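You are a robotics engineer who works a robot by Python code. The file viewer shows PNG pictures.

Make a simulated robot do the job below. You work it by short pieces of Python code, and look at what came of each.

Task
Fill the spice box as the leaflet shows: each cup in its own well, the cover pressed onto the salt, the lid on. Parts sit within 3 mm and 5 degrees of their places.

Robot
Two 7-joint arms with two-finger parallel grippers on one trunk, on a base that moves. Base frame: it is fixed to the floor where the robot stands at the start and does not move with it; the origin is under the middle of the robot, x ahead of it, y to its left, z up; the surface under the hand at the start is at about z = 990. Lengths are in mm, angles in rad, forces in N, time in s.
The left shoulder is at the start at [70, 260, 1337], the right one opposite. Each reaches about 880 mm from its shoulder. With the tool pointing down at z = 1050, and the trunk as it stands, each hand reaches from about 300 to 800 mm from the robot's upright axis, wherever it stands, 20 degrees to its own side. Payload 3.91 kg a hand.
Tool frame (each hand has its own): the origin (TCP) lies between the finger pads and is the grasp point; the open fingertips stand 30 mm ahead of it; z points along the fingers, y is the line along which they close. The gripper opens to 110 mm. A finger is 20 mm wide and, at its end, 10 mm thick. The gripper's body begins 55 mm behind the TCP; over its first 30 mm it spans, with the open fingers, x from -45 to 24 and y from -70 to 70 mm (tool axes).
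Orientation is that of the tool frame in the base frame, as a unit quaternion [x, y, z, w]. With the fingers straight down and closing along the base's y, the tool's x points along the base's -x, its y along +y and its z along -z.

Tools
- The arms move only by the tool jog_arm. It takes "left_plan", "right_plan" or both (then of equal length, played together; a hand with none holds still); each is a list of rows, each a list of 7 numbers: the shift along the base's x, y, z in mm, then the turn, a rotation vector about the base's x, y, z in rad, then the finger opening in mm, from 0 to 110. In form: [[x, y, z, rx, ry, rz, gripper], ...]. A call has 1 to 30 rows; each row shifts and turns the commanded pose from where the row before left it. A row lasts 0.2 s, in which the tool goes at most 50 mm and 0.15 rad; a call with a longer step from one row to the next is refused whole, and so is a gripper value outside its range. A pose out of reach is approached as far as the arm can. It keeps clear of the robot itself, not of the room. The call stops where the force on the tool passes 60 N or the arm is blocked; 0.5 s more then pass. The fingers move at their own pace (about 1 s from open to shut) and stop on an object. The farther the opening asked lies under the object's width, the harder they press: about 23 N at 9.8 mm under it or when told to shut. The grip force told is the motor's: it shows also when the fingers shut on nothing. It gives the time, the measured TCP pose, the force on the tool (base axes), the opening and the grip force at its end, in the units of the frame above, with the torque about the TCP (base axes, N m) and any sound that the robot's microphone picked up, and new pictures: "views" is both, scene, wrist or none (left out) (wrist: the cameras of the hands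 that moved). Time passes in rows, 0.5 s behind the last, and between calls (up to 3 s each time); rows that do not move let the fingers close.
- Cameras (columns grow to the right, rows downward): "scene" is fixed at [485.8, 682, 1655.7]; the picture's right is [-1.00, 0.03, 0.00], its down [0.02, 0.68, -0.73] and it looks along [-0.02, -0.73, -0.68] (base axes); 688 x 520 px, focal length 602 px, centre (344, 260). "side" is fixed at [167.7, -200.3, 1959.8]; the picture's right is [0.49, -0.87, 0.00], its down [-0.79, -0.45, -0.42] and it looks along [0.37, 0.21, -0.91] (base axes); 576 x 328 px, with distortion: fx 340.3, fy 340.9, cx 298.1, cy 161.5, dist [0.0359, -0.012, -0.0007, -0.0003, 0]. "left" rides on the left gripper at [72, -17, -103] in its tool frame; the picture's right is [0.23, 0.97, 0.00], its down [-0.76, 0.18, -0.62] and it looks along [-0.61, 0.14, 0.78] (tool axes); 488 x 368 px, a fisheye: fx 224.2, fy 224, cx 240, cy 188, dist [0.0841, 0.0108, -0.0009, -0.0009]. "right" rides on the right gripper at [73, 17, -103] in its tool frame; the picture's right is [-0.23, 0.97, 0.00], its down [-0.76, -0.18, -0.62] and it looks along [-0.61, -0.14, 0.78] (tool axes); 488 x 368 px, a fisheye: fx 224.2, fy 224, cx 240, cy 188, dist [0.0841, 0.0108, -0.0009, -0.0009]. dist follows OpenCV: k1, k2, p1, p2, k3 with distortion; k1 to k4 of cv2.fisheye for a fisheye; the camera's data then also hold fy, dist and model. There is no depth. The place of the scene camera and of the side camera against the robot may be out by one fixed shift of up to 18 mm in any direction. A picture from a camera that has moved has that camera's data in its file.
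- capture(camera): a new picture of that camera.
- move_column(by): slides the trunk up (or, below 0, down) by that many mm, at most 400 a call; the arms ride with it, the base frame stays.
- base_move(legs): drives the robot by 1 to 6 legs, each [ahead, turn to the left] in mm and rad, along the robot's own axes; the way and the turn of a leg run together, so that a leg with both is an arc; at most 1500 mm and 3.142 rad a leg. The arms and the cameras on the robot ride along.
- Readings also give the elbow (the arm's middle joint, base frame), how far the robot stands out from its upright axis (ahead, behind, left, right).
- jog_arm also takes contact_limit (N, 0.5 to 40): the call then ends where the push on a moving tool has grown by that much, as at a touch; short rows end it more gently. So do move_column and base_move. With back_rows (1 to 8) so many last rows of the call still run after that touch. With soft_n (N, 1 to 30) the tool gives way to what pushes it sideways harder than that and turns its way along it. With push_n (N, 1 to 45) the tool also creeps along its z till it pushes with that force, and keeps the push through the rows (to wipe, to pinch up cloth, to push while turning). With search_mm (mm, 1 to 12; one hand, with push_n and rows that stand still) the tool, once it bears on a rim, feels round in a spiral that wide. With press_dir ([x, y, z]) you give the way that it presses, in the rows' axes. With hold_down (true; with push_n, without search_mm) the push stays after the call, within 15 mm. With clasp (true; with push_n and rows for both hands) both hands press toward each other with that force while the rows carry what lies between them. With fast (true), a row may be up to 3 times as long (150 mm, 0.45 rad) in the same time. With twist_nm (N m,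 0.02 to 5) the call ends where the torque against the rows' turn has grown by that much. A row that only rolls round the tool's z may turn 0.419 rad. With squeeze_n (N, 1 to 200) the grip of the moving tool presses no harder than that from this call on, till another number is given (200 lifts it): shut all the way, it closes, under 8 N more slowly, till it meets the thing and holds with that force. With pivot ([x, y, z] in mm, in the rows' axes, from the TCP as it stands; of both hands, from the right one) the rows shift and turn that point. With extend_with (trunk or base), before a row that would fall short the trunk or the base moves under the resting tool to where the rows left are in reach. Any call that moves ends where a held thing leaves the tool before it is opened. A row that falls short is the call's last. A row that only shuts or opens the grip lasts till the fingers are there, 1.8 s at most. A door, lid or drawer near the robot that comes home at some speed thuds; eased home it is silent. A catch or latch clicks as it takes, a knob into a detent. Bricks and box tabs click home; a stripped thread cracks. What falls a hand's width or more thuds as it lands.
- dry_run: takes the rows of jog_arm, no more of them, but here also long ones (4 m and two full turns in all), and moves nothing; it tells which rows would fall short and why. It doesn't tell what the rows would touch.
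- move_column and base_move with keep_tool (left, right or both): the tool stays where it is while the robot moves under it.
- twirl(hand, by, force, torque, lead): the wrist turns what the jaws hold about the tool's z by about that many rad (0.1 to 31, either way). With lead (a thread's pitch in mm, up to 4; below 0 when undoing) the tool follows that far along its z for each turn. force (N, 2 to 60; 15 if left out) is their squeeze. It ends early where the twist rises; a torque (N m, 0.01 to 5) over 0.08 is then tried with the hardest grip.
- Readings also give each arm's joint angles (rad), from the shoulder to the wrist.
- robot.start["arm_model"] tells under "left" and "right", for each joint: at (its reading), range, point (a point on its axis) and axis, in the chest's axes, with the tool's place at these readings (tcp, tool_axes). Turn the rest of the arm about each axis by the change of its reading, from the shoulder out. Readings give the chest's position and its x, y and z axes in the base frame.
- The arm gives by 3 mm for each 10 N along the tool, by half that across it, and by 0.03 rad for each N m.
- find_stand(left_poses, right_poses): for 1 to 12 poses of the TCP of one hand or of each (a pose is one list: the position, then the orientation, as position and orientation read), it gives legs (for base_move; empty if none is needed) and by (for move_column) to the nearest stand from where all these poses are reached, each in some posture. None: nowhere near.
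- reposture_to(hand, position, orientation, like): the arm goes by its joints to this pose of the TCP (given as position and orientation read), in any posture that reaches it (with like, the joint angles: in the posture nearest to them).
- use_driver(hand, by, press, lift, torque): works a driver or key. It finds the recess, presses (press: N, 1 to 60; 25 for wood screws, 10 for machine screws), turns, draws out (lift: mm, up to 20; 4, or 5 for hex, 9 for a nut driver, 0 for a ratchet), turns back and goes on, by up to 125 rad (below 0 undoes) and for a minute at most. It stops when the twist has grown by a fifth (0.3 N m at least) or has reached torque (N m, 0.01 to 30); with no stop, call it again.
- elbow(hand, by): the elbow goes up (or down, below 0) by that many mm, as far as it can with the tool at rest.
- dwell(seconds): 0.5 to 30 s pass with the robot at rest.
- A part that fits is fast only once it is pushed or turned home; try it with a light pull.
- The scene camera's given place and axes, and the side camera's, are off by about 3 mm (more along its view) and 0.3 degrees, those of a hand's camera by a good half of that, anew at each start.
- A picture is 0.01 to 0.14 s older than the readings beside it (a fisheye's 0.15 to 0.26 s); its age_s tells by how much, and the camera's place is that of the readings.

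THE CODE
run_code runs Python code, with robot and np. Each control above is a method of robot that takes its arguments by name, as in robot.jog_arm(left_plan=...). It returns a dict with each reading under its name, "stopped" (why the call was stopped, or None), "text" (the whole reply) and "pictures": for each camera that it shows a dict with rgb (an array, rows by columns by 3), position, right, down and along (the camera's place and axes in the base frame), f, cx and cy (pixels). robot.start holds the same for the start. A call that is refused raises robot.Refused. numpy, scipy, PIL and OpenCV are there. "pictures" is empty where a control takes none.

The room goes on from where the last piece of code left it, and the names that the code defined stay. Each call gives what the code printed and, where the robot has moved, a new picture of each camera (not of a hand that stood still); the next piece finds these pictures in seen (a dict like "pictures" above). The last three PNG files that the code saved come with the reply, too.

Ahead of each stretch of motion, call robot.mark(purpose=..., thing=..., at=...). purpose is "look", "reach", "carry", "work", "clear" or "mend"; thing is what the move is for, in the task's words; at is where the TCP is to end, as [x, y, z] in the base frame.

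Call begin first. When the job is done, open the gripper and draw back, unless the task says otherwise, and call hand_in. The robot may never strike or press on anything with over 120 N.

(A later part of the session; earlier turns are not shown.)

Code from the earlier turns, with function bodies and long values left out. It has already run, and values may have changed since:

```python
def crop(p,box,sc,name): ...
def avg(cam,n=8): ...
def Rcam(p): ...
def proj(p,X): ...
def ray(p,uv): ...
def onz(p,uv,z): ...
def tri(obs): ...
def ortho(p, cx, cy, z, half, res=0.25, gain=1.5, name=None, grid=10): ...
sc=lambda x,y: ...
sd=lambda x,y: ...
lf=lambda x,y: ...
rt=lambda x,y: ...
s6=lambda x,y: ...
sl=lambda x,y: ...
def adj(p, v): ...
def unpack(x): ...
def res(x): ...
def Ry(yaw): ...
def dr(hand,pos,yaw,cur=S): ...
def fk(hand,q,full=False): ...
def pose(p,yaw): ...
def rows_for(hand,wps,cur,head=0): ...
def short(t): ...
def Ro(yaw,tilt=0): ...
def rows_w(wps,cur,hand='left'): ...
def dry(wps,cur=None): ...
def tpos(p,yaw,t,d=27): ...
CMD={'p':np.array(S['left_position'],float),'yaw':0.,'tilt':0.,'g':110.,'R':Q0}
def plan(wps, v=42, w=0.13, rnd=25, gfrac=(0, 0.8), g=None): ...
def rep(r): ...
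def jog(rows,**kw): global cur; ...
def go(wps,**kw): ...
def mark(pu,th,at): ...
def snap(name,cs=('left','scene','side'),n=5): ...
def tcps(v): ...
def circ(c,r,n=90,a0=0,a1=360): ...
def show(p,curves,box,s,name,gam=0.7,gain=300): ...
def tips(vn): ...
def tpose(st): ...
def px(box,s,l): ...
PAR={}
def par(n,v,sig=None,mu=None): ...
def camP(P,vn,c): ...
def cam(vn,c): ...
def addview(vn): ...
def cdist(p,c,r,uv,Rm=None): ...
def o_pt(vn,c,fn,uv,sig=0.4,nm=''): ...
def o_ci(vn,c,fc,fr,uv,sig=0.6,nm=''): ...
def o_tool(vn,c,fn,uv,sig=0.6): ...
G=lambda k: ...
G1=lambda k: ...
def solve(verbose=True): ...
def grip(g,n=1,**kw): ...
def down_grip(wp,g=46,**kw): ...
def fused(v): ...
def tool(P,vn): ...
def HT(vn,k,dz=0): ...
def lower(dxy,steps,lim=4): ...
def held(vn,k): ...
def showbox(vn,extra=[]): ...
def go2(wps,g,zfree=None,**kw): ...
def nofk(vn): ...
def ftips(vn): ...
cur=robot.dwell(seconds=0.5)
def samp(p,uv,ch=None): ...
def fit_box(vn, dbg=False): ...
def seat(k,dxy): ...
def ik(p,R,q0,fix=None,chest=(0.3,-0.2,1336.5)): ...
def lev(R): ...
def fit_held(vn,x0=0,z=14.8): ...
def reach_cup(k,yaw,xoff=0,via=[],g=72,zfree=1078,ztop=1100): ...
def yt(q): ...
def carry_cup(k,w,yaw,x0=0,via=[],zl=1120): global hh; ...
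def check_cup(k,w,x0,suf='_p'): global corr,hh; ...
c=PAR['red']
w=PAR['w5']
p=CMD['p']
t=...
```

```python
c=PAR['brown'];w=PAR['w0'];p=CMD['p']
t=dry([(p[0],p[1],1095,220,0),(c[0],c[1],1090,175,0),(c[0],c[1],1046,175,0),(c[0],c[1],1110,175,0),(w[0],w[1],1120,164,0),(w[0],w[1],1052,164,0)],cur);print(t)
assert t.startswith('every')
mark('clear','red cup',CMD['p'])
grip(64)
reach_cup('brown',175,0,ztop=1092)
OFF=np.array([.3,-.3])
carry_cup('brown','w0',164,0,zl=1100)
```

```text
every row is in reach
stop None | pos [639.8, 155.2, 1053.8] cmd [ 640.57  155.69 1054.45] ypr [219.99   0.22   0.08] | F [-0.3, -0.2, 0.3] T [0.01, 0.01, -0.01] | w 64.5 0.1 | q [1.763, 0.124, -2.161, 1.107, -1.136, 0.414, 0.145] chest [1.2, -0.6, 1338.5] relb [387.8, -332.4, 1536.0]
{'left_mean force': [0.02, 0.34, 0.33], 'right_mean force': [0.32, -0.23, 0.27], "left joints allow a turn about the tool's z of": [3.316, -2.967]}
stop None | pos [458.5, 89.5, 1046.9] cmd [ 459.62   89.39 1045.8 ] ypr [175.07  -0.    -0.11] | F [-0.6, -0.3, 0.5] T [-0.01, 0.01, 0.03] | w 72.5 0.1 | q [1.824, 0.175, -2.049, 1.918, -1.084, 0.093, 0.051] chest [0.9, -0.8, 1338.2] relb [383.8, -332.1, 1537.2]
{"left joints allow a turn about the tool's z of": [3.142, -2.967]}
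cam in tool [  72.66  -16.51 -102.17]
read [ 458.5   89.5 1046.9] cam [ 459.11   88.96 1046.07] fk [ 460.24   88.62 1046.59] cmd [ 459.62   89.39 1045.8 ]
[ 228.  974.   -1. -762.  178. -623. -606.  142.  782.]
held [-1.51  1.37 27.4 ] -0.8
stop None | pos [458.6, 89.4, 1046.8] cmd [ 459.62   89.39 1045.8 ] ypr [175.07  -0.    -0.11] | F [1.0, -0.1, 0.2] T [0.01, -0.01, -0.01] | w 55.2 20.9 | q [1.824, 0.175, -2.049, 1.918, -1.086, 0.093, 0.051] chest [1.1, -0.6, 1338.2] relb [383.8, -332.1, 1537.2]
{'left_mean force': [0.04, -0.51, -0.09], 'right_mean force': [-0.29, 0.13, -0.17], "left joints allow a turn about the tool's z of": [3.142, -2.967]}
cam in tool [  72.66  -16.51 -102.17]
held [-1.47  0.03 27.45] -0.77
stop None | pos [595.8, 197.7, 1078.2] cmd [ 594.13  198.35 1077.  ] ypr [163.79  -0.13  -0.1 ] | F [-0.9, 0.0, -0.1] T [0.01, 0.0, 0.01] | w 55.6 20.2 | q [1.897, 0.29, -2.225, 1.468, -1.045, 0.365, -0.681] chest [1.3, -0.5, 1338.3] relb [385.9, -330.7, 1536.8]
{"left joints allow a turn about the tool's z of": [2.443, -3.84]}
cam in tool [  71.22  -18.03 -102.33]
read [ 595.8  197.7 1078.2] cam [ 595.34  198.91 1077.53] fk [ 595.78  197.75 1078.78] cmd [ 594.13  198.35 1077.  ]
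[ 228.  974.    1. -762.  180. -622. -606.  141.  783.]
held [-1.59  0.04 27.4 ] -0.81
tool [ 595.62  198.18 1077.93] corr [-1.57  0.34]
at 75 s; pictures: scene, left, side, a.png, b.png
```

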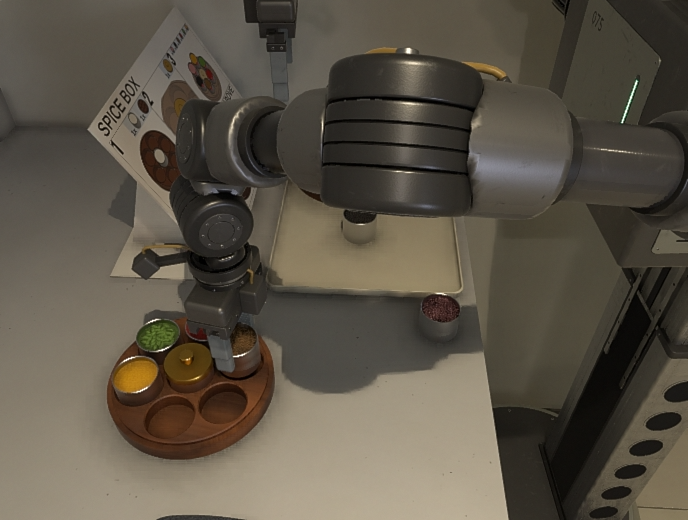

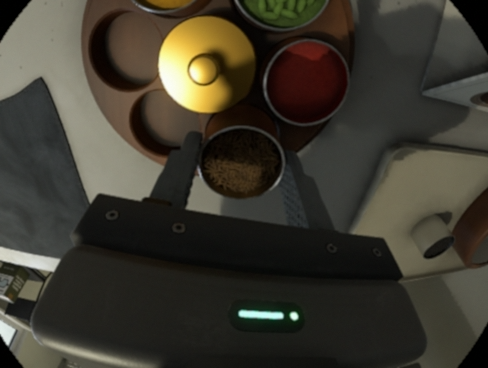

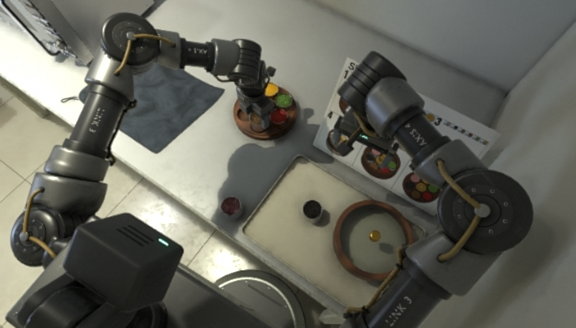

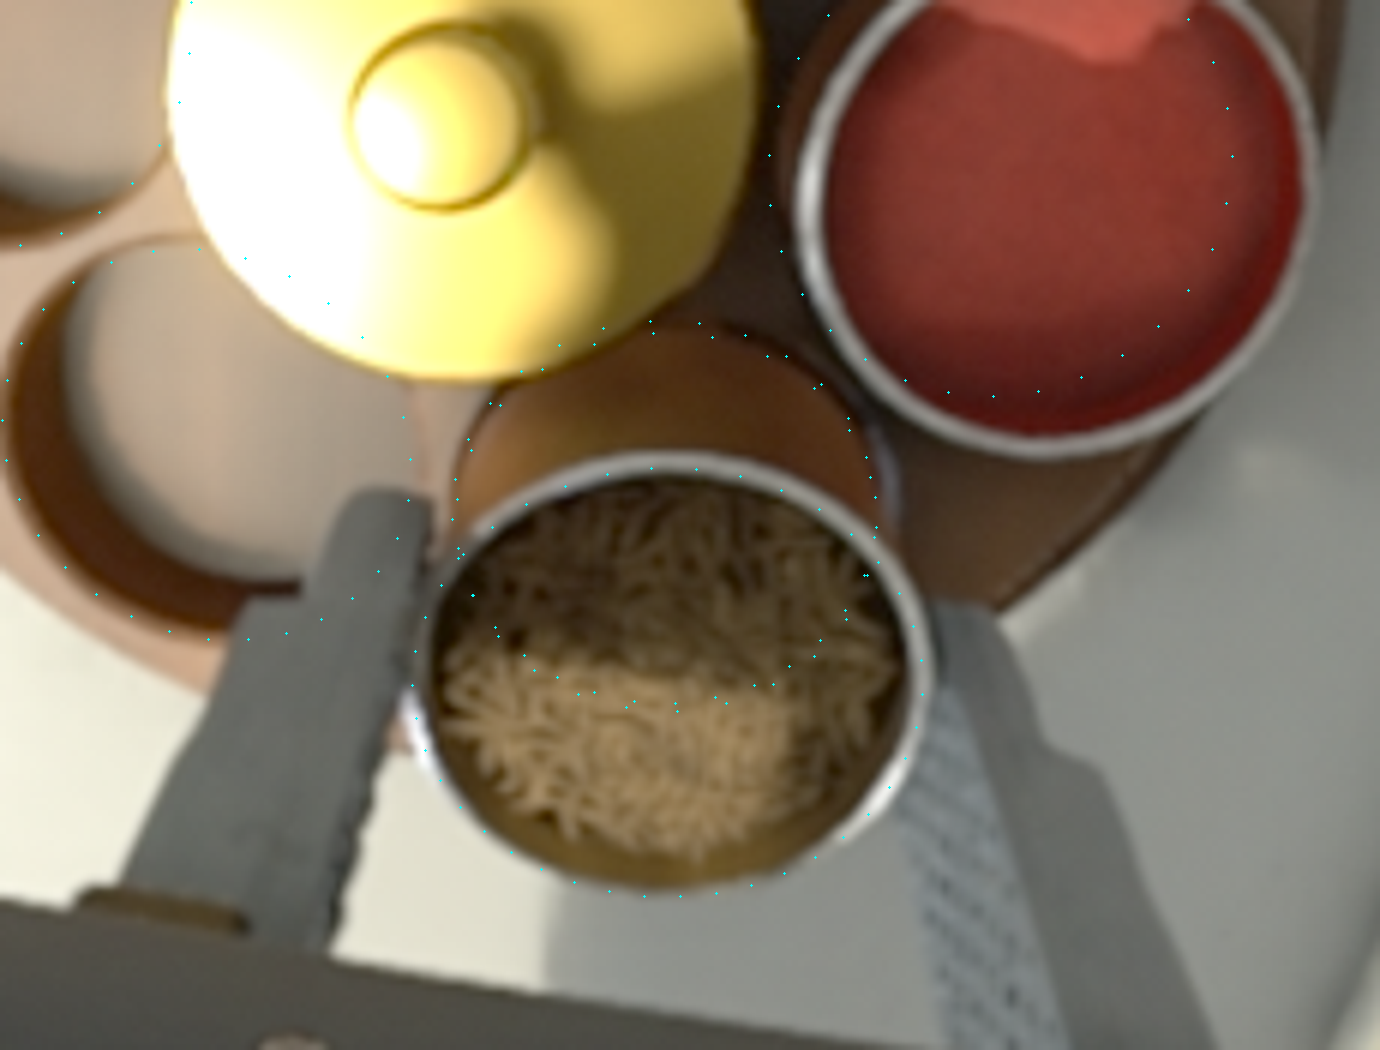

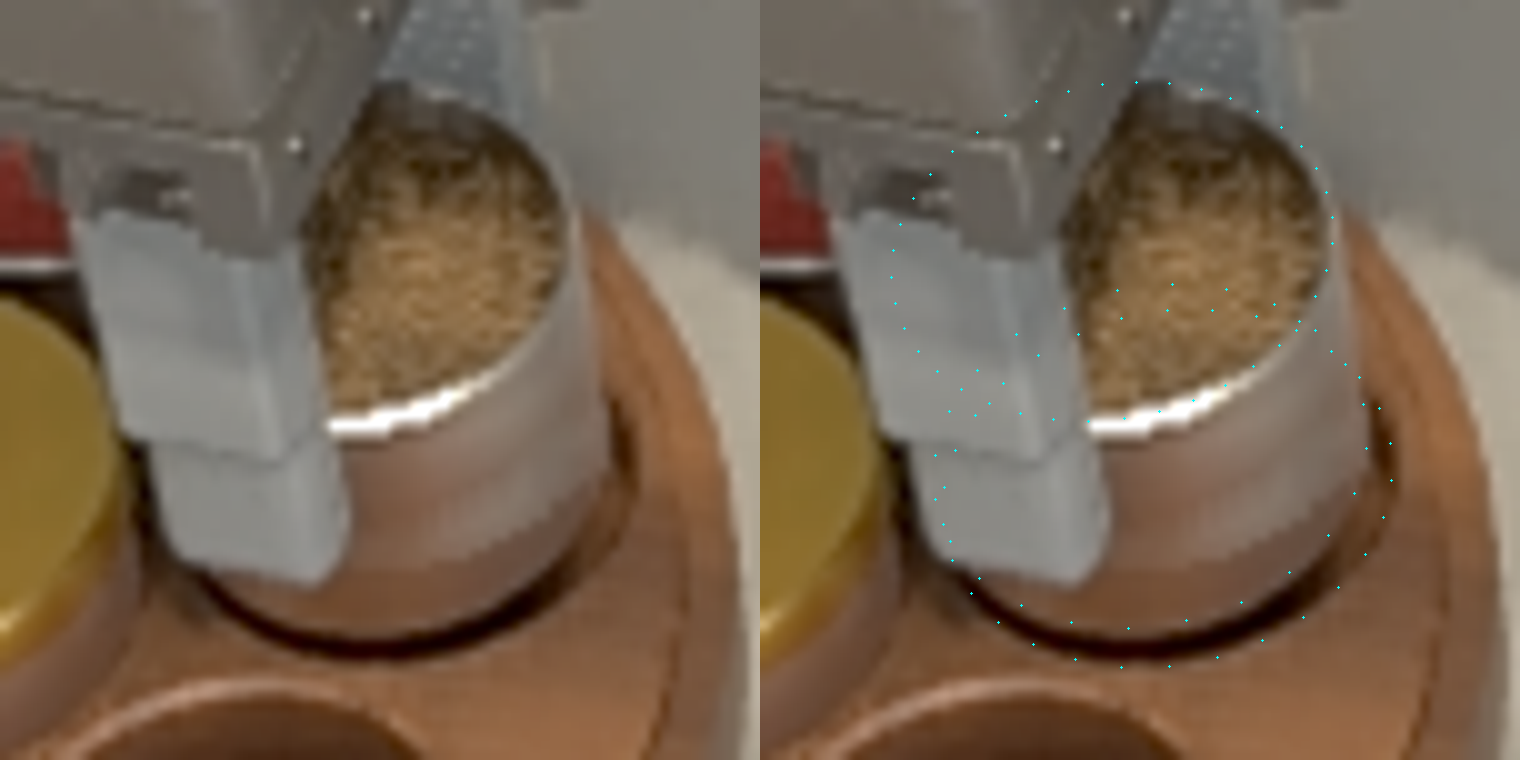

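```python
seat('brown',np.array([-1.0,-.4]))
```

```text
stop stopped in row 13 (left hand): the force on the tool changed by as much as was asked; the commanded pose now lies on the row's line, as far along as the tool got | pos [593.6, 197.5, 1055.8] cmd [ 593.13  197.95 1050.3 ] ypr [163.79  -0.13  -0.1 ] | F [0.2, 0.3, -0.3] T [0.0, -0.02, -0.01] | w 55.6 20.8 | q [1.831, 0.302, -2.175, 1.45, -1.077, 0.307, -0.705] chest [1.3, -0.6, 1338.4] relb [386.9, -331.6, 1535.7]
{"left joints allow a turn about the tool's z of": [2.443, -3.84], 'stopped in row 13 (left hand)': "the force on the tool changed by as much as was asked; the commanded pose now lies on the row's line, as far along as the tool got"}
cam in tool [  72.95  -19.27 -103.23]
z 1055.8937649140034
at 79 s; pictures: scene, left, side, c.png
```

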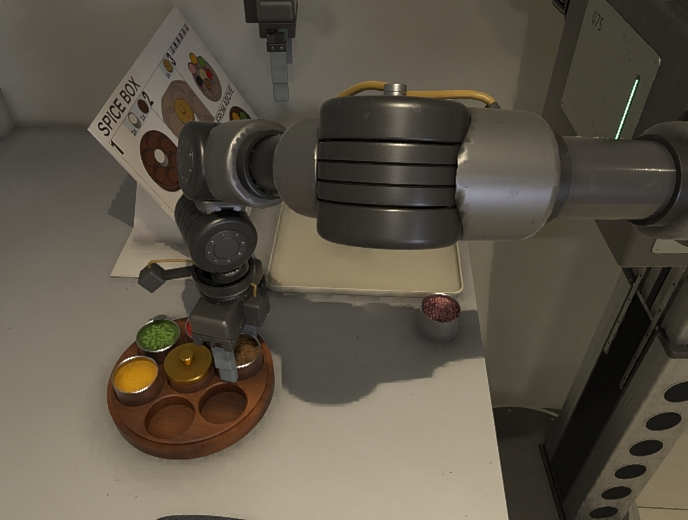

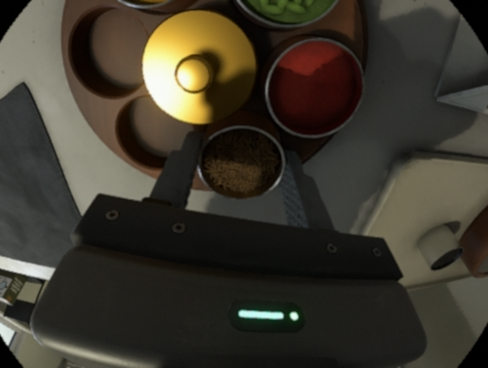

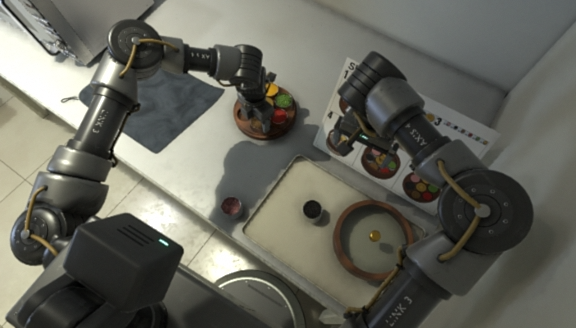

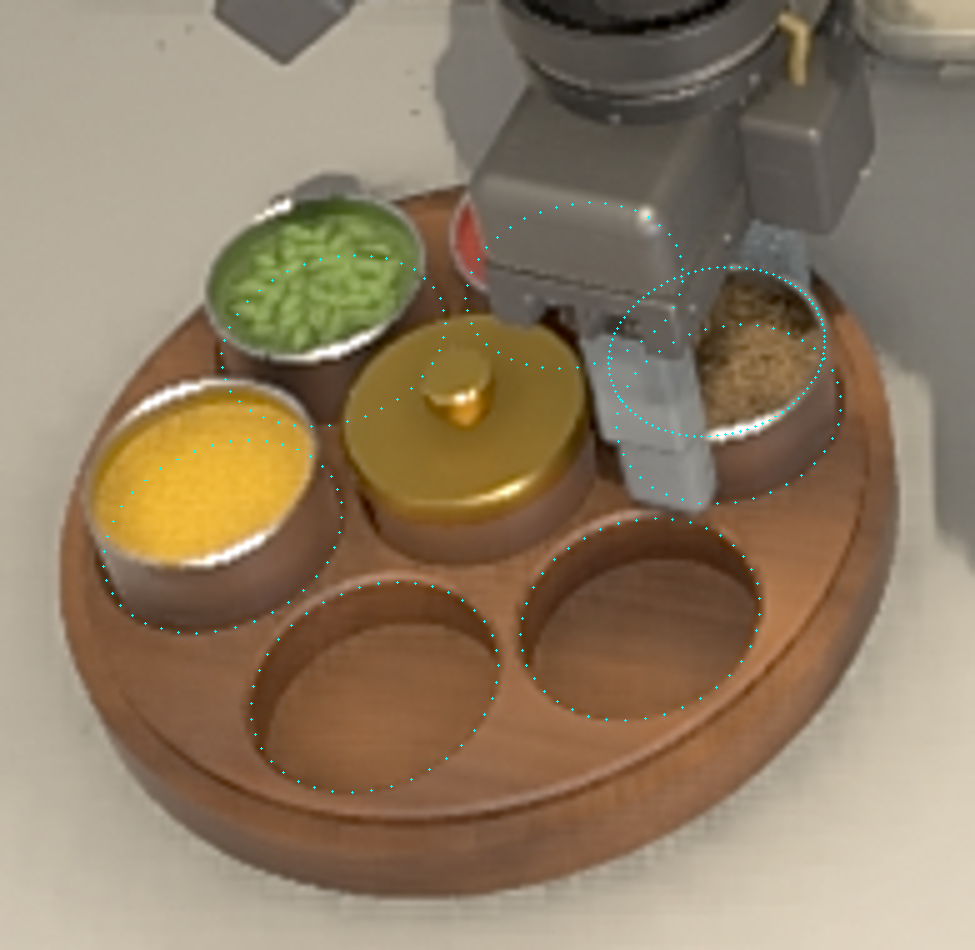

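```python
c=PAR['black'];w=PAR['w1'];p=CMD['p']
t=dry([(p[0],p[1],1095,164,0),(460,40,1092,120,8),(c[0],c[1],1087,108,8),(c[0],c[1],1050,108,8),(c[0],c[1],1090,108,8),(w[0],w[1],1120,108,8),(w[0],w[1],1052,108,8)],cur);print(t)
assert t.startswith('every')
mark('clear','brown cup',CMD['p'])
grip(64)
TL=8
reach_cup('black',108,3,via=[(470,50,1092,120,8)],ztop=1093)
OFF=np.array([-.6,-.3])
carry_cup('black','w1',108,3,zl=1090)
```

```text
every row is in reach
stop None | pos [593.2, 198.6, 1056.3] cmd [ 593.13  197.95 1055.89] ypr [163.79  -0.02  -0.11] | F [-0.6, -0.5, 0.4] T [-0.01, -0.03, -0.01] | w 64.5 0.0 | q [1.831, 0.305, -2.175, 1.454, -1.077, 0.304, -0.703] chest [1.2, -0.6, 1338.5] relb [382.9, -333.6, 1535.3]
{'left_mean force': [-0.17, -0.02, 0.43], 'right_mean force': [0.03, 0.07, 0.1], "left joints allow a turn about the tool's z of": [2.443, -3.84]}
stop None | pos [425.2, -80.3, 1048.9] cmd [ 425.05  -80.27 1050.06] ypr [108.1    7.8    0.01] | F [-0.4, 0.0, -0.2] T [0.0, -0.03, 0.01] | w 72.4 0.0 | q [1.829, -0.178, -1.998, 1.749, -0.953, 0.086, -0.897] chest [0.9, 0.0, 1338.6] relb [382.9, -333.6, 1535.3]
{"left joints allow a turn about the tool's z of": [2.269, -4.014]}
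cam in tool [  70.92  -16.34 -103.94]
read [ 425.2  -80.3 1048.9] cam [ 424.2   -79.36 1049.69] fk [ 424.61  -79.58 1050.06] cmd [ 425.05  -80.27 1050.06]
[ 227.  974.   -1. -765.  177. -620. -603.  142.  785.]
held [ 4.02  0.98 27.29] -0.89
stop None | pos [425.5, -80.5, 1048.6] cmd [ 425.05  -80.27 1050.06] ypr [108.1    7.8    0.01] | F [-0.1, 0.6, -0.7] T [-0.03, -0.01, 0.03] | w 54.9 19.7 | q [1.829, -0.18, -1.998, 1.747, -0.953, 0.086, -0.897] chest [1.2, 0.0, 1338.6] relb [382.9, -333.6, 1535.3]
{'left_mean force': [-0.05, 0.23, -0.09], 'right_mean force': [-0.13, -0.12, -0.1], "left joints allow a turn about the tool's z of": [2.269, -4.014]}
cam in tool [  70.9   -16.25 -104.05]
held [ 4.11 -0.03 27.2 ] -0.89
stop None | pos [605.9, 266.0, 1076.9] cmd [ 605.84  264.78 1077.  ] ypr [108.1    7.8    0.01] | F [-0.1, 0.6, -0.7] T [-0.02, 0.0, -0.03] | w 54.9 19.9 | q [1.871, 0.51, -2.178, 1.478, -0.998, 0.339, -1.829] chest [1.2, 0.2, 1338.1] relb [382.9, -333.6, 1535.3]
{"left joints allow a turn about the tool's z of": [1.222, -4.887]}
cam in tool [  73.56  -17.09 -102.07]
read [ 605.9  266.  1076.9] cam [ 606.5   264.44 1076.19] fk [ 606.13  264.36 1077.43] cmd [ 605.84  264.78 1077.  ]
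[ 226.  974.   -0. -764.  177. -620. -604.  140.  784.]
held [ 3.68 -0.02 27.41] -0.87
tool [ 606.14  265.38 1076.62] corr [ 0.47 -0.91]
at 87 s; pictures: scene, left, side, a.png, b.png
```

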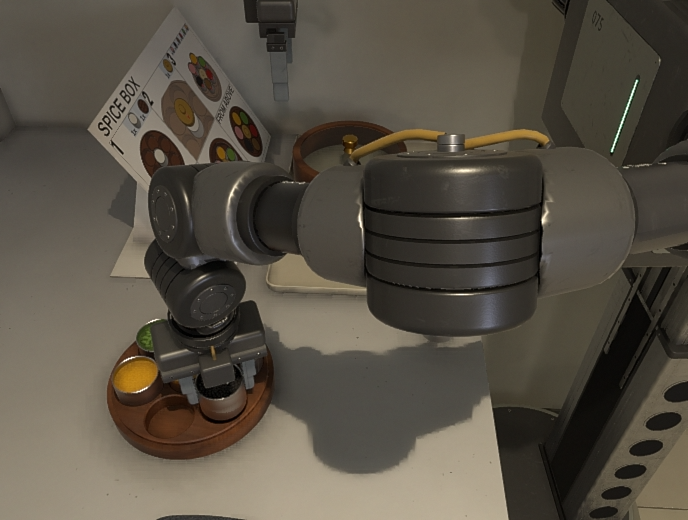

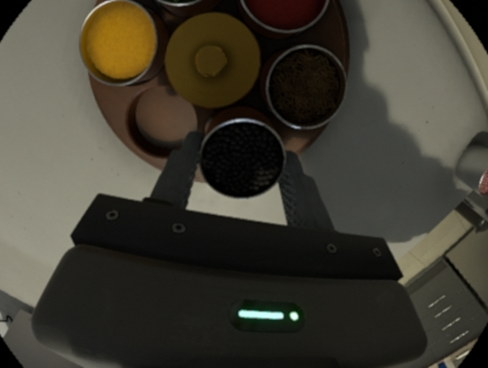

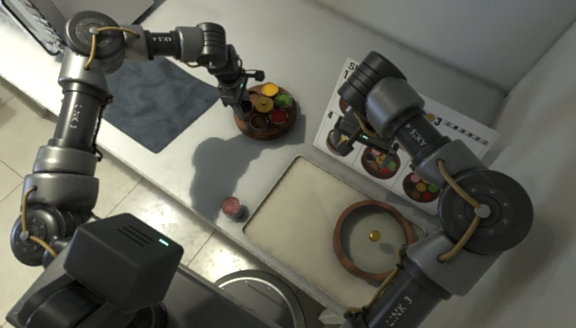

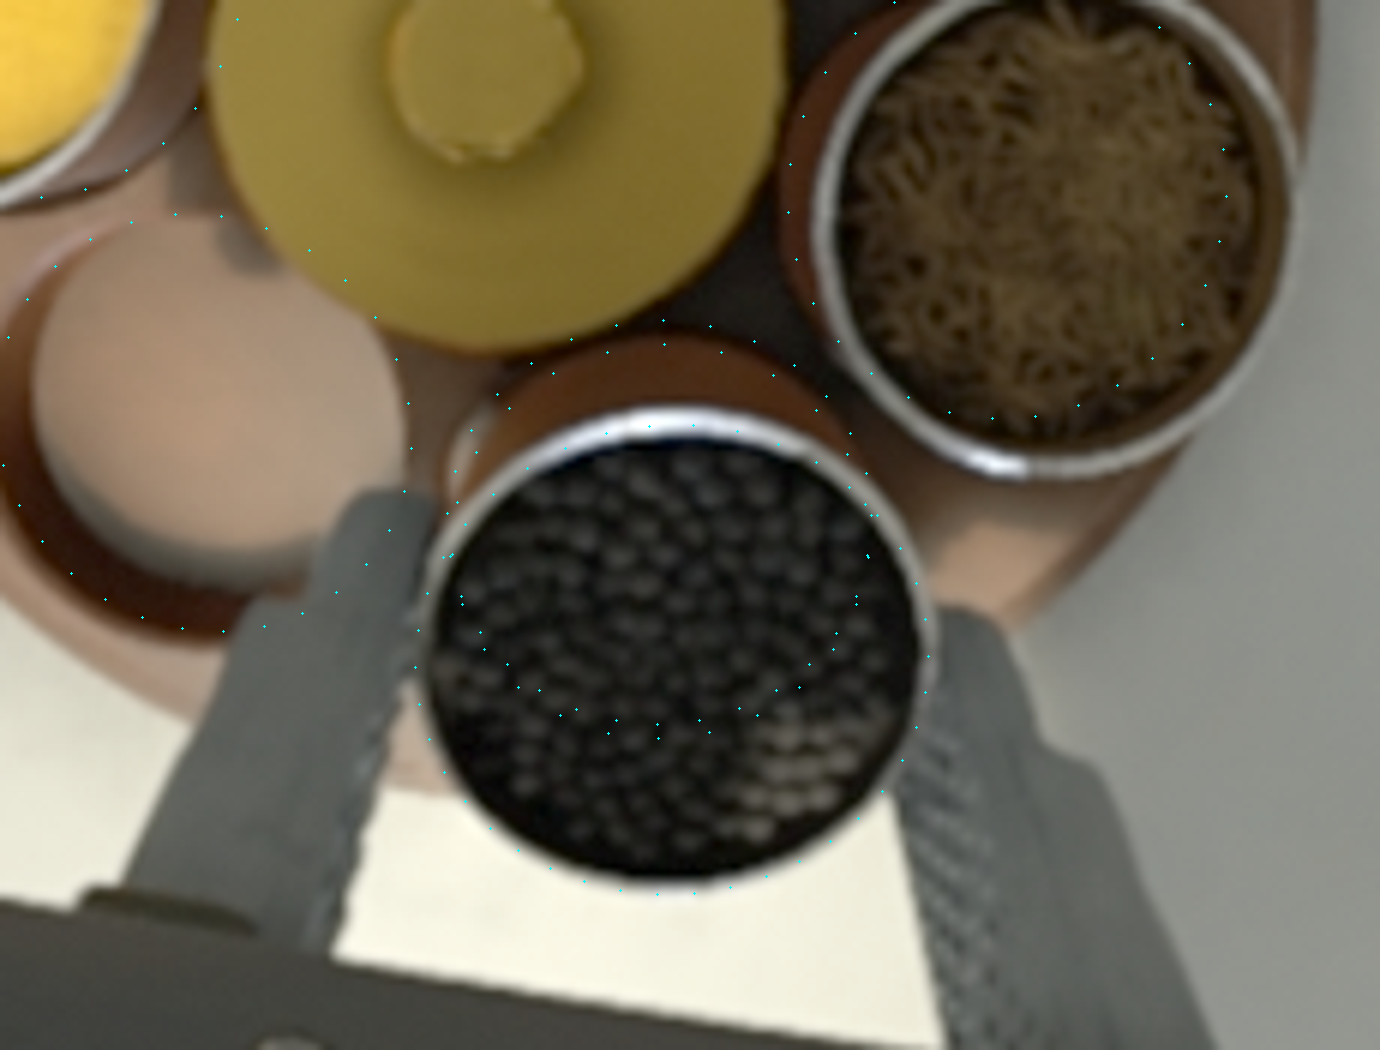

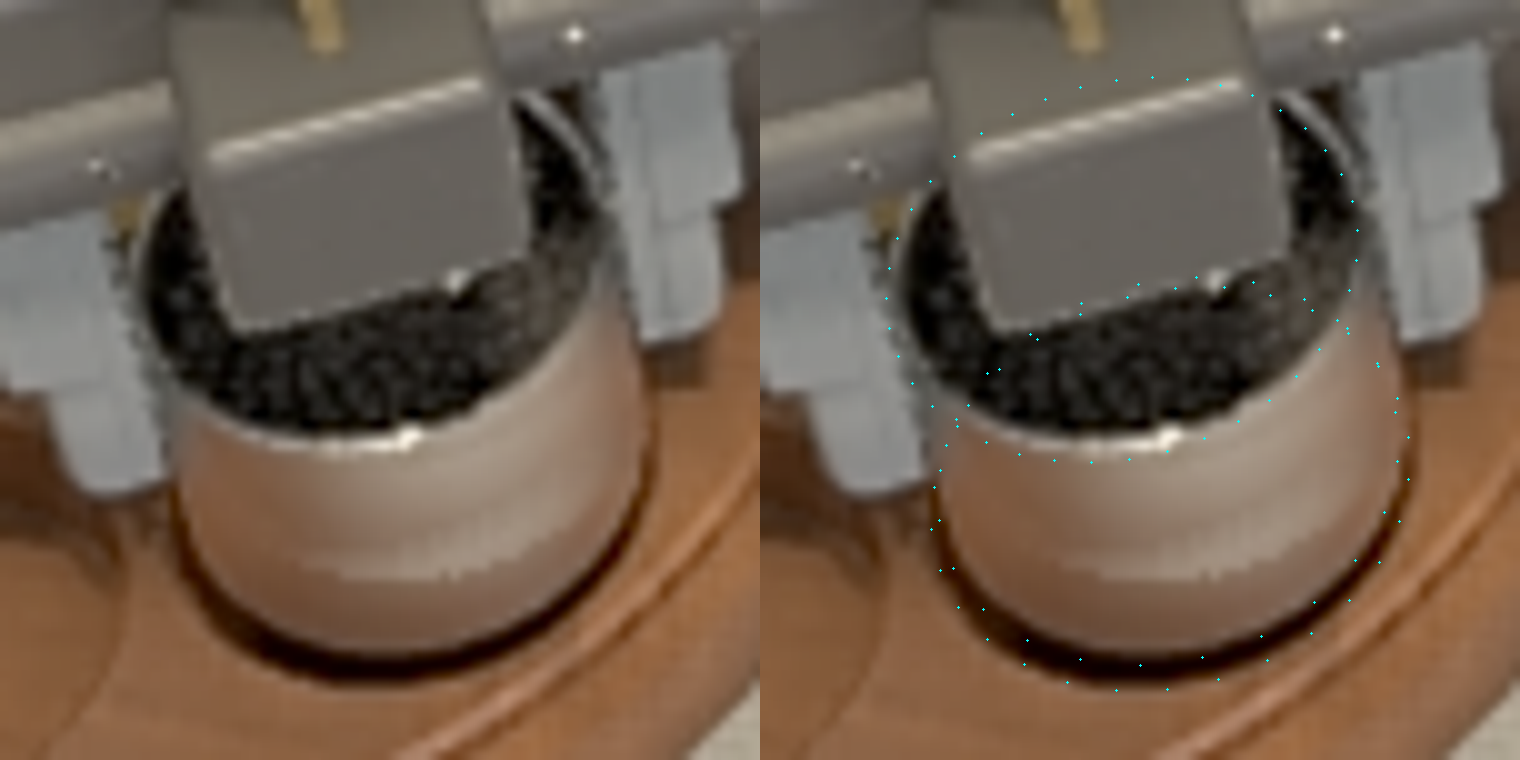

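```python
seat('black',np.array([1.6,.7]))
```

```text
stop stopped in row 12 (left hand): the force on the tool changed by as much as was asked; the commanded pose now lies on the row's line, as far along as the tool got | pos [608.2, 264.9, 1056.4] cmd [ 607.44  265.48 1050.3 ] ypr [108.1    7.8    0.01] | F [0.8, 0.8, 1.0] T [-0.03, 0.02, 0.0] | w 54.9 20.2 | q [1.829, 0.504, -2.183, 1.454, -0.972, 0.318, -1.843] chest [1.1, 0.2, 1338.1] relb [385.8, -332.1, 1536.7]
{"left joints allow a turn about the tool's z of": [1.222, -5.061], 'stopped in row 12 (left hand)': "the force on the tool changed by as much as was asked; the commanded pose now lies on the row's line, as far along as the tool got"}
cam in tool [  70.89  -16.06 -102.13]
z 1055.9955551337068
at 90 s; pictures: scene, left, side, c.png
```

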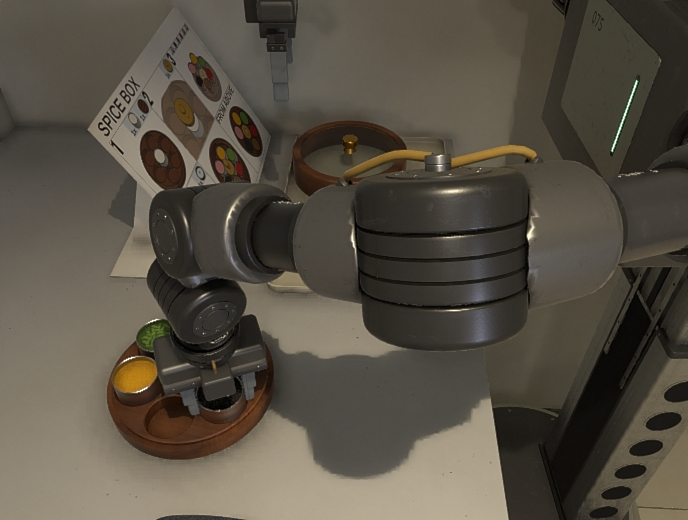

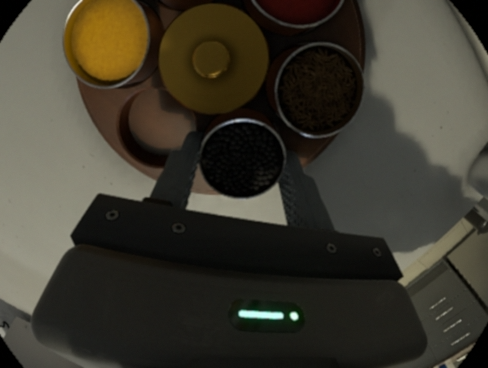

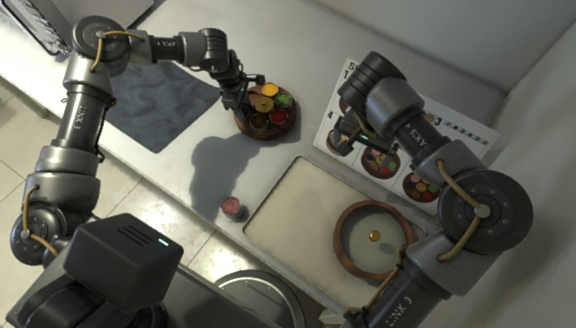

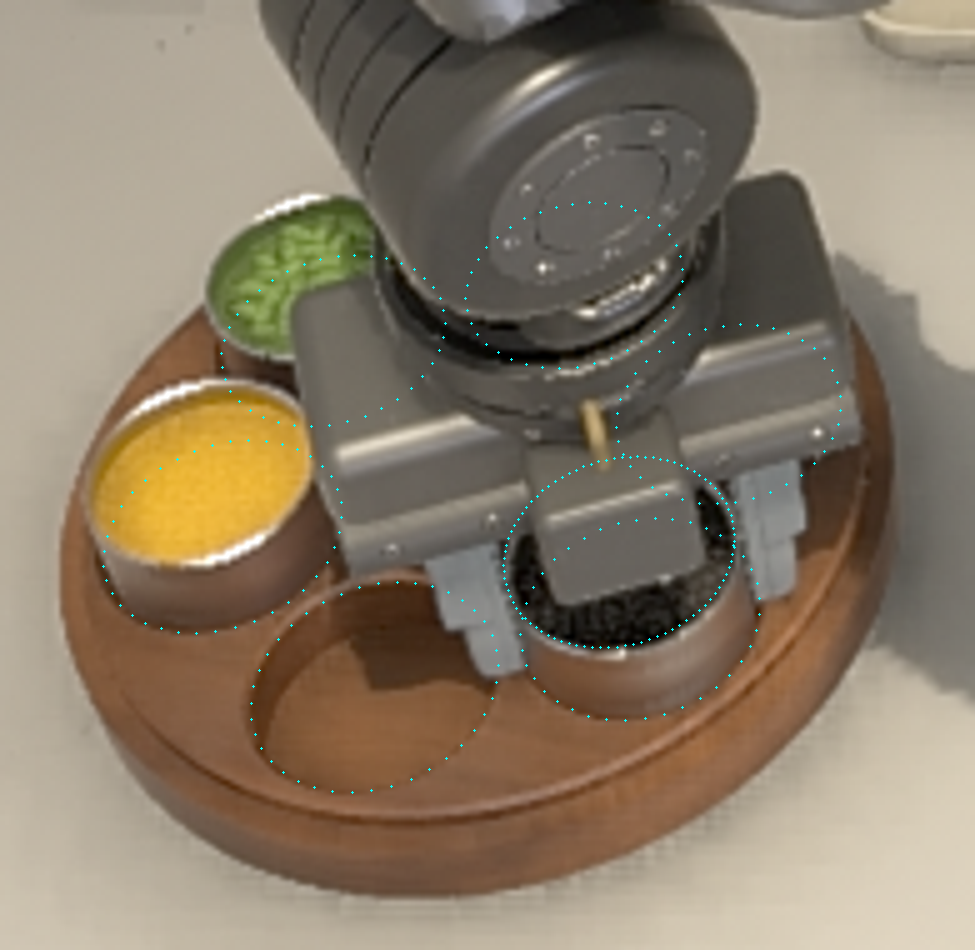

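```python
PAR['pink']=PAR['pink']+[-.9,-1.0,0]
c=PAR['pink'];w=PAR['w2'];p=CMD['p']
t=dry([(p[0],p[1],1090,108,8),(c[0],c[1],1085,80,0),(c[0],c[1],1046,80,0),(c[0],c[1],1100,80,0),(w[0]+1,w[1]+5,1120,76,0),(w[0]+1,w[1]+5,1052,76,0)],cur);print(t)
assert t.startswith('every')
mark('clear','black cup',CMD['p'])
grip(64)
TL=0
reach_cup('pink',80,5,ztop=1092)
show(cam('pink_o','left'),[],(130,50,360,225),5,'a.png');
```

```text
every row is in reach
stop None | pos [608.4, 265.1, 1056.2] cmd [ 607.44  265.48 1056.  ] ypr [108.1    7.8    0.01] | F [-0.5, -0.7, -0.3] T [0.01, 0.0, 0.02] | w 63.8 0.0 | q [1.829, 0.504, -2.183, 1.452, -0.972, 0.319, -1.843] chest [1.2, 0.2, 1338.1] relb [386.9, -333.8, 1538.5]
{'left_mean force': [0.04, -0.29, 0.44], 'right_mean force': [-0.27, 0.16, 0.21], "left joints allow a turn about the tool's z of": [1.222, -5.061]}
stop None | pos [322.3, 125.2, 1045.0] cmd [ 322.51  126.69 1045.8 ] ypr [80.18  0.22 -0.26] | F [0.5, -0.3, 0.3] T [-0.03, 0.0, -0.03] | w 71.8 0.1 | q [1.834, 0.169, -2.054, 2.457, -1.087, -0.161, -1.127] chest [-1.1, -0.9, 1338.9] relb [386.9, -333.8, 1538.5]
{"left joints allow a turn about the tool's z of": [1.745, -4.189]}
cam in tool [  70.84  -16.82 -103.15]
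read [ 322.3  125.2 1045. ] cam [ 322.32  126.37 1045.15] fk [ 320.5   125.73 1045.75] cmd [ 322.51  126.69 1045.8 ]
[ 226.  974.   -1. -762.  176. -624. -607.  141.  782.]
held [ 3.01 -0.55 27.93] -0.81
at 93 s; pictures: scene, left, side, a.png
```

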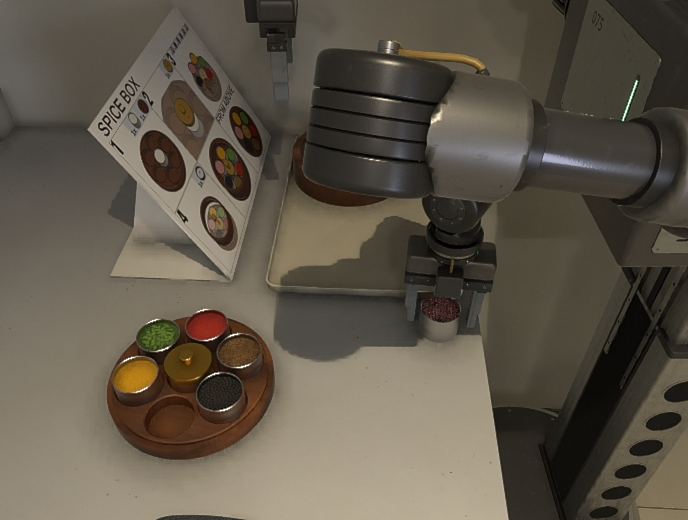

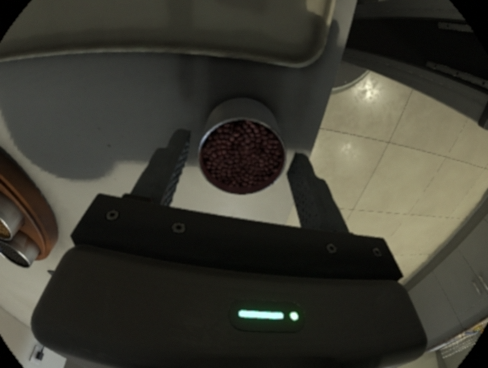

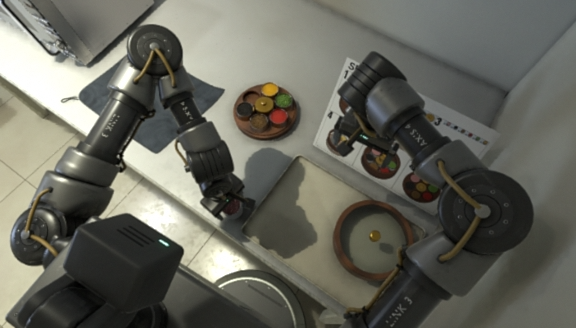

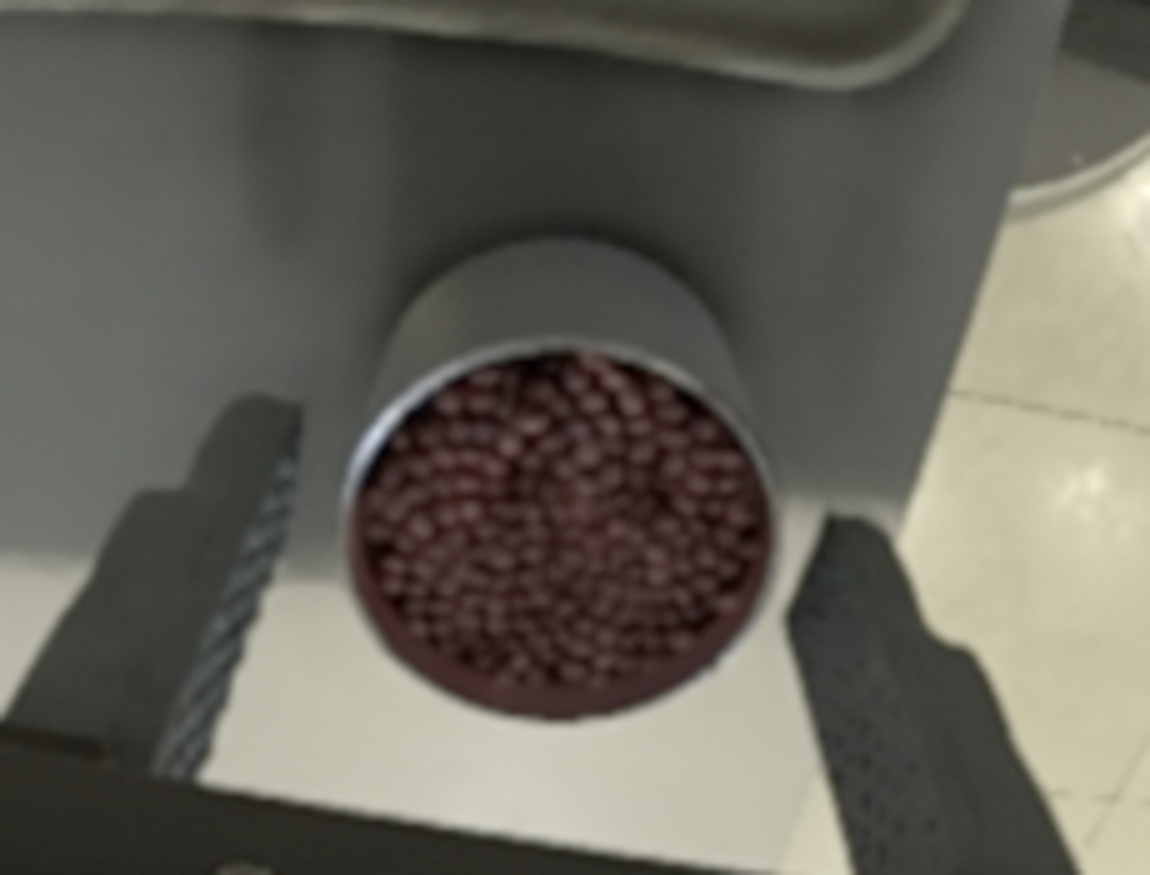

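```python
_grip=grip
def grip(g): return jog([[.5,1.5,.5,0,0,0,66],[0,0,0,0,0,0,g]])
OFF=np.array([.6,.3])
try: carry_cup('pink','w2',76,5,via=[(530,215,1120,78,0)],zl=1085)
finally: grip=_grip
```

```text
stop None | pos [322.0, 128.2, 1045.9] cmd [ 323.01  128.19 1046.3 ] ypr [80.18  0.22 -0.26] | F [0.6, -0.2, 0.1] T [-0.01, -0.03, -0.01] | w 55.0 20.3 | q [1.838, 0.175, -2.053, 2.461, -1.087, -0.159, -1.131] chest [-0.8, -0.5, 1338.9] relb [385.8, -332.1, 1533.5]
{"left joints allow a turn about the tool's z of": [1.745, -4.189]}
cam in tool [  73.47  -16.87 -102.84]
held [ 4.76 -0.01 27.62] -0.8
stop None | pos [670.8, 284.3, 1077.4] cmd [ 670.89  283.88 1077.  ] ypr [76.28 -0.02 -0.16] | F [0.4, 0.4, -0.7] T [0.01, -0.02, -0.01] | w 55.0 20.3 | q [1.813, 0.269, -2.327, 0.99, -1.087, 0.562, -2.609] chest [-0.2, 0.5, 1337.9] relb [387.3, -332.6, 1536.9]
{"left joints allow a turn about the tool's z of": [0.524, -5.934]}
cam in tool [  71.7   -16.36 -102.78]
read [ 670.8  284.3 1077.4] cam [ 670.25  284.74 1077.18] fk [ 669.8   285.34 1076.55] cmd [ 670.89  283.88 1077.  ]
[ 225.  974.    1. -763.  177. -621. -606.  140.  783.]
held [ 4.73 -0.04 27.65] -0.81
tool [ 670.58  284.48 1077.31] corr [-0.52 -0.89]
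at 98 s; pictures: scene, left, side, a.png, b.png
```

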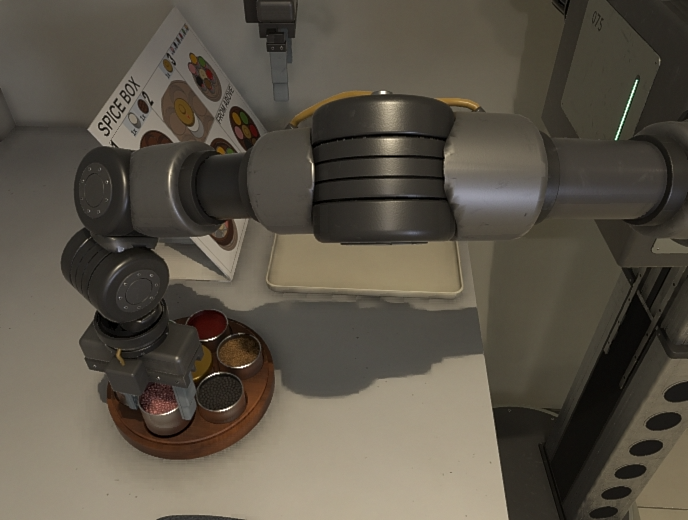

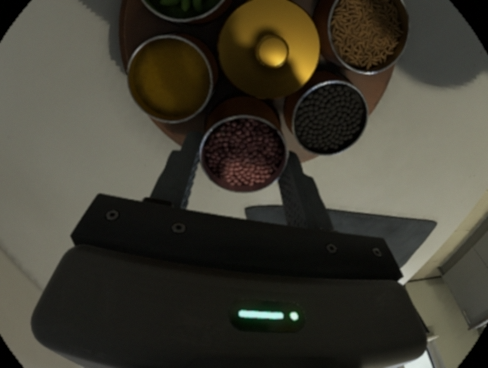

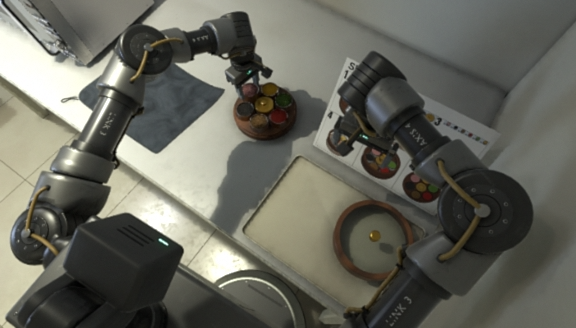

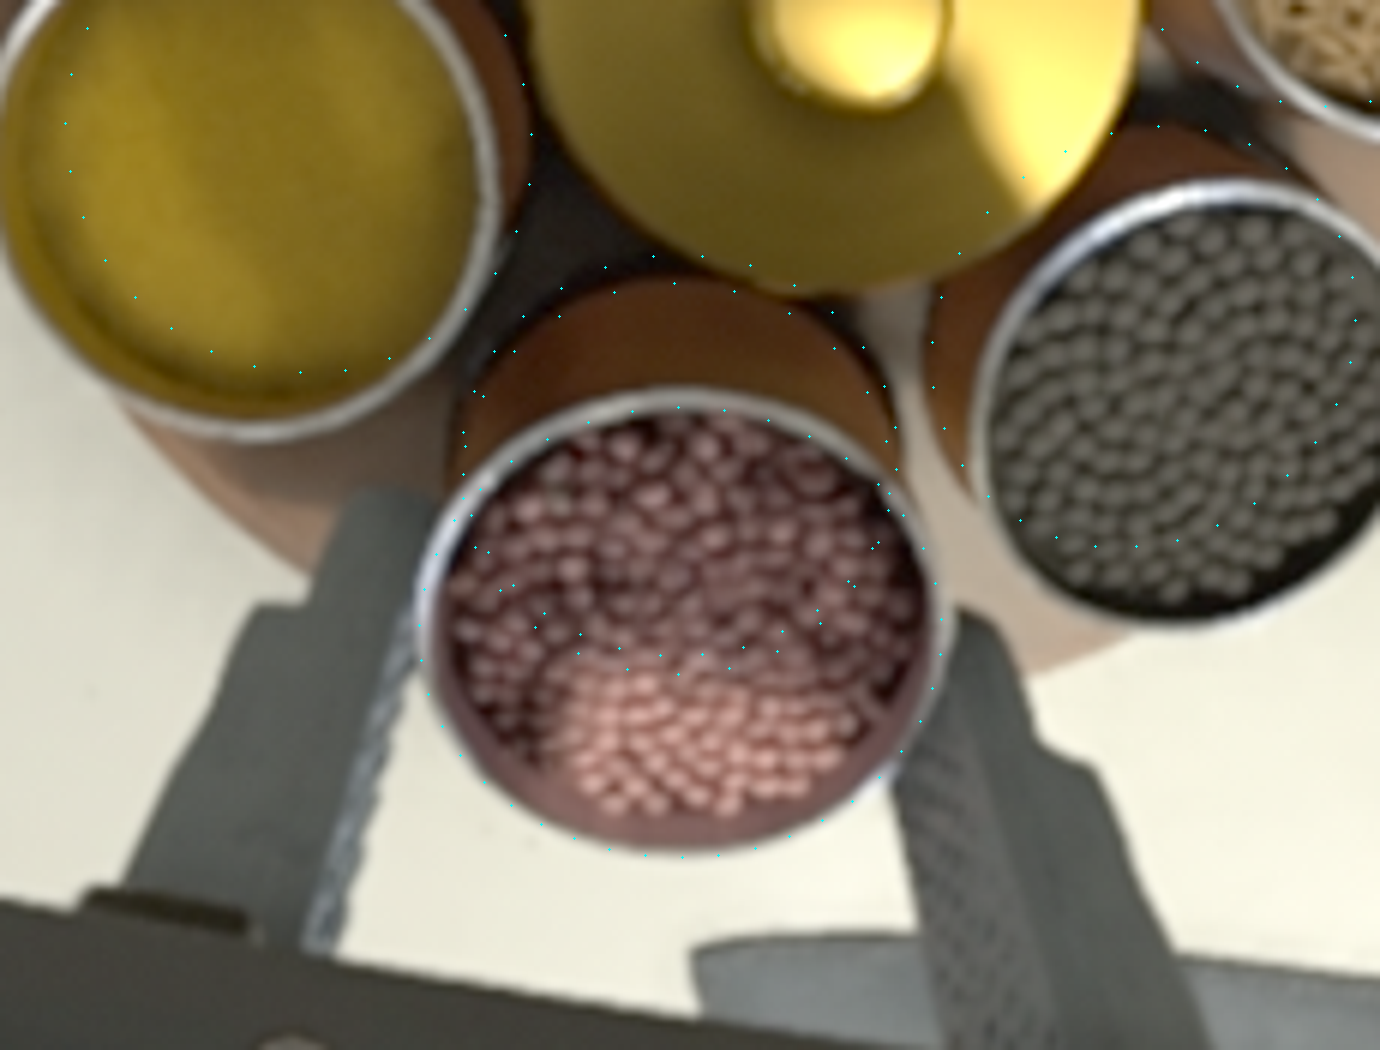

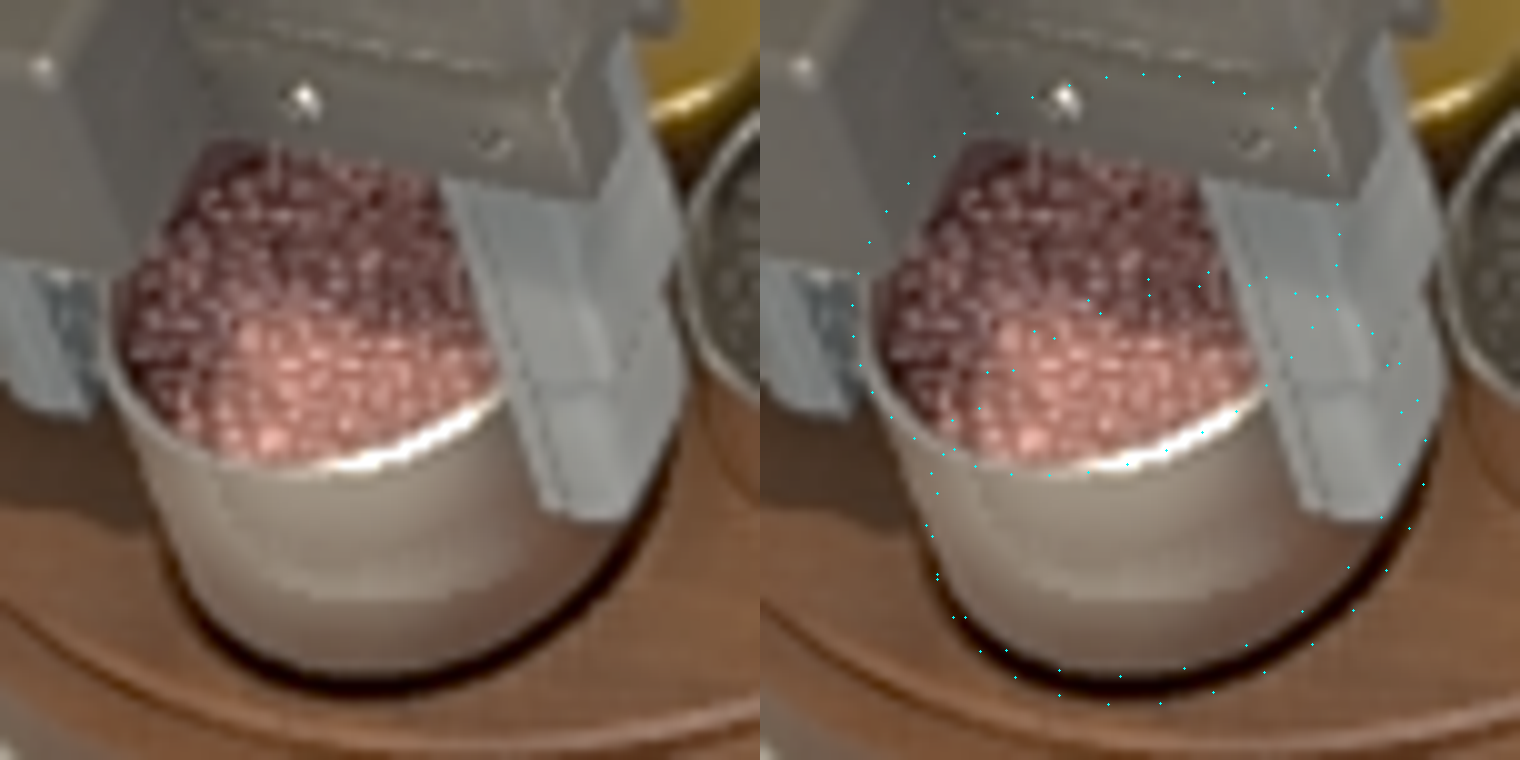

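```python
seat('pink',np.array([.8,-.3]))
show(cam('pink_s','left'),[],(110,10,390,215),5,'a.png',gam=.6,gain=340);
```

```text
stop stopped in row 12 (left hand): the force on the tool changed by as much as was asked; the commanded pose now lies on the row's line, as far along as the tool got | pos [671.0, 283.5, 1056.3] cmd [ 671.69  283.58 1050.3 ] ypr [76.28  0.14 -0.18] | F [-1.0, 0.0, 1.7] T [0.0, -0.05, -0.01] | w 55.0 20.9 | q [1.775, 0.264, -2.33, 0.97, -1.061, 0.546, -2.606] chest [-0.7, 0.6, 1337.8] relb [386.1, -335.7, 1536.3]
{"left joints allow a turn about the tool's z of": [0.524, -5.934], 'stopped in row 12 (left hand)': "the force on the tool changed by as much as was asked; the commanded pose now lies on the row's line, as far along as the tool got"}
cam in tool [  70.61  -16.99 -103.47]
z 1056.4878491196919
at 100 s; pictures: scene, left, side, c.png, a.png
```

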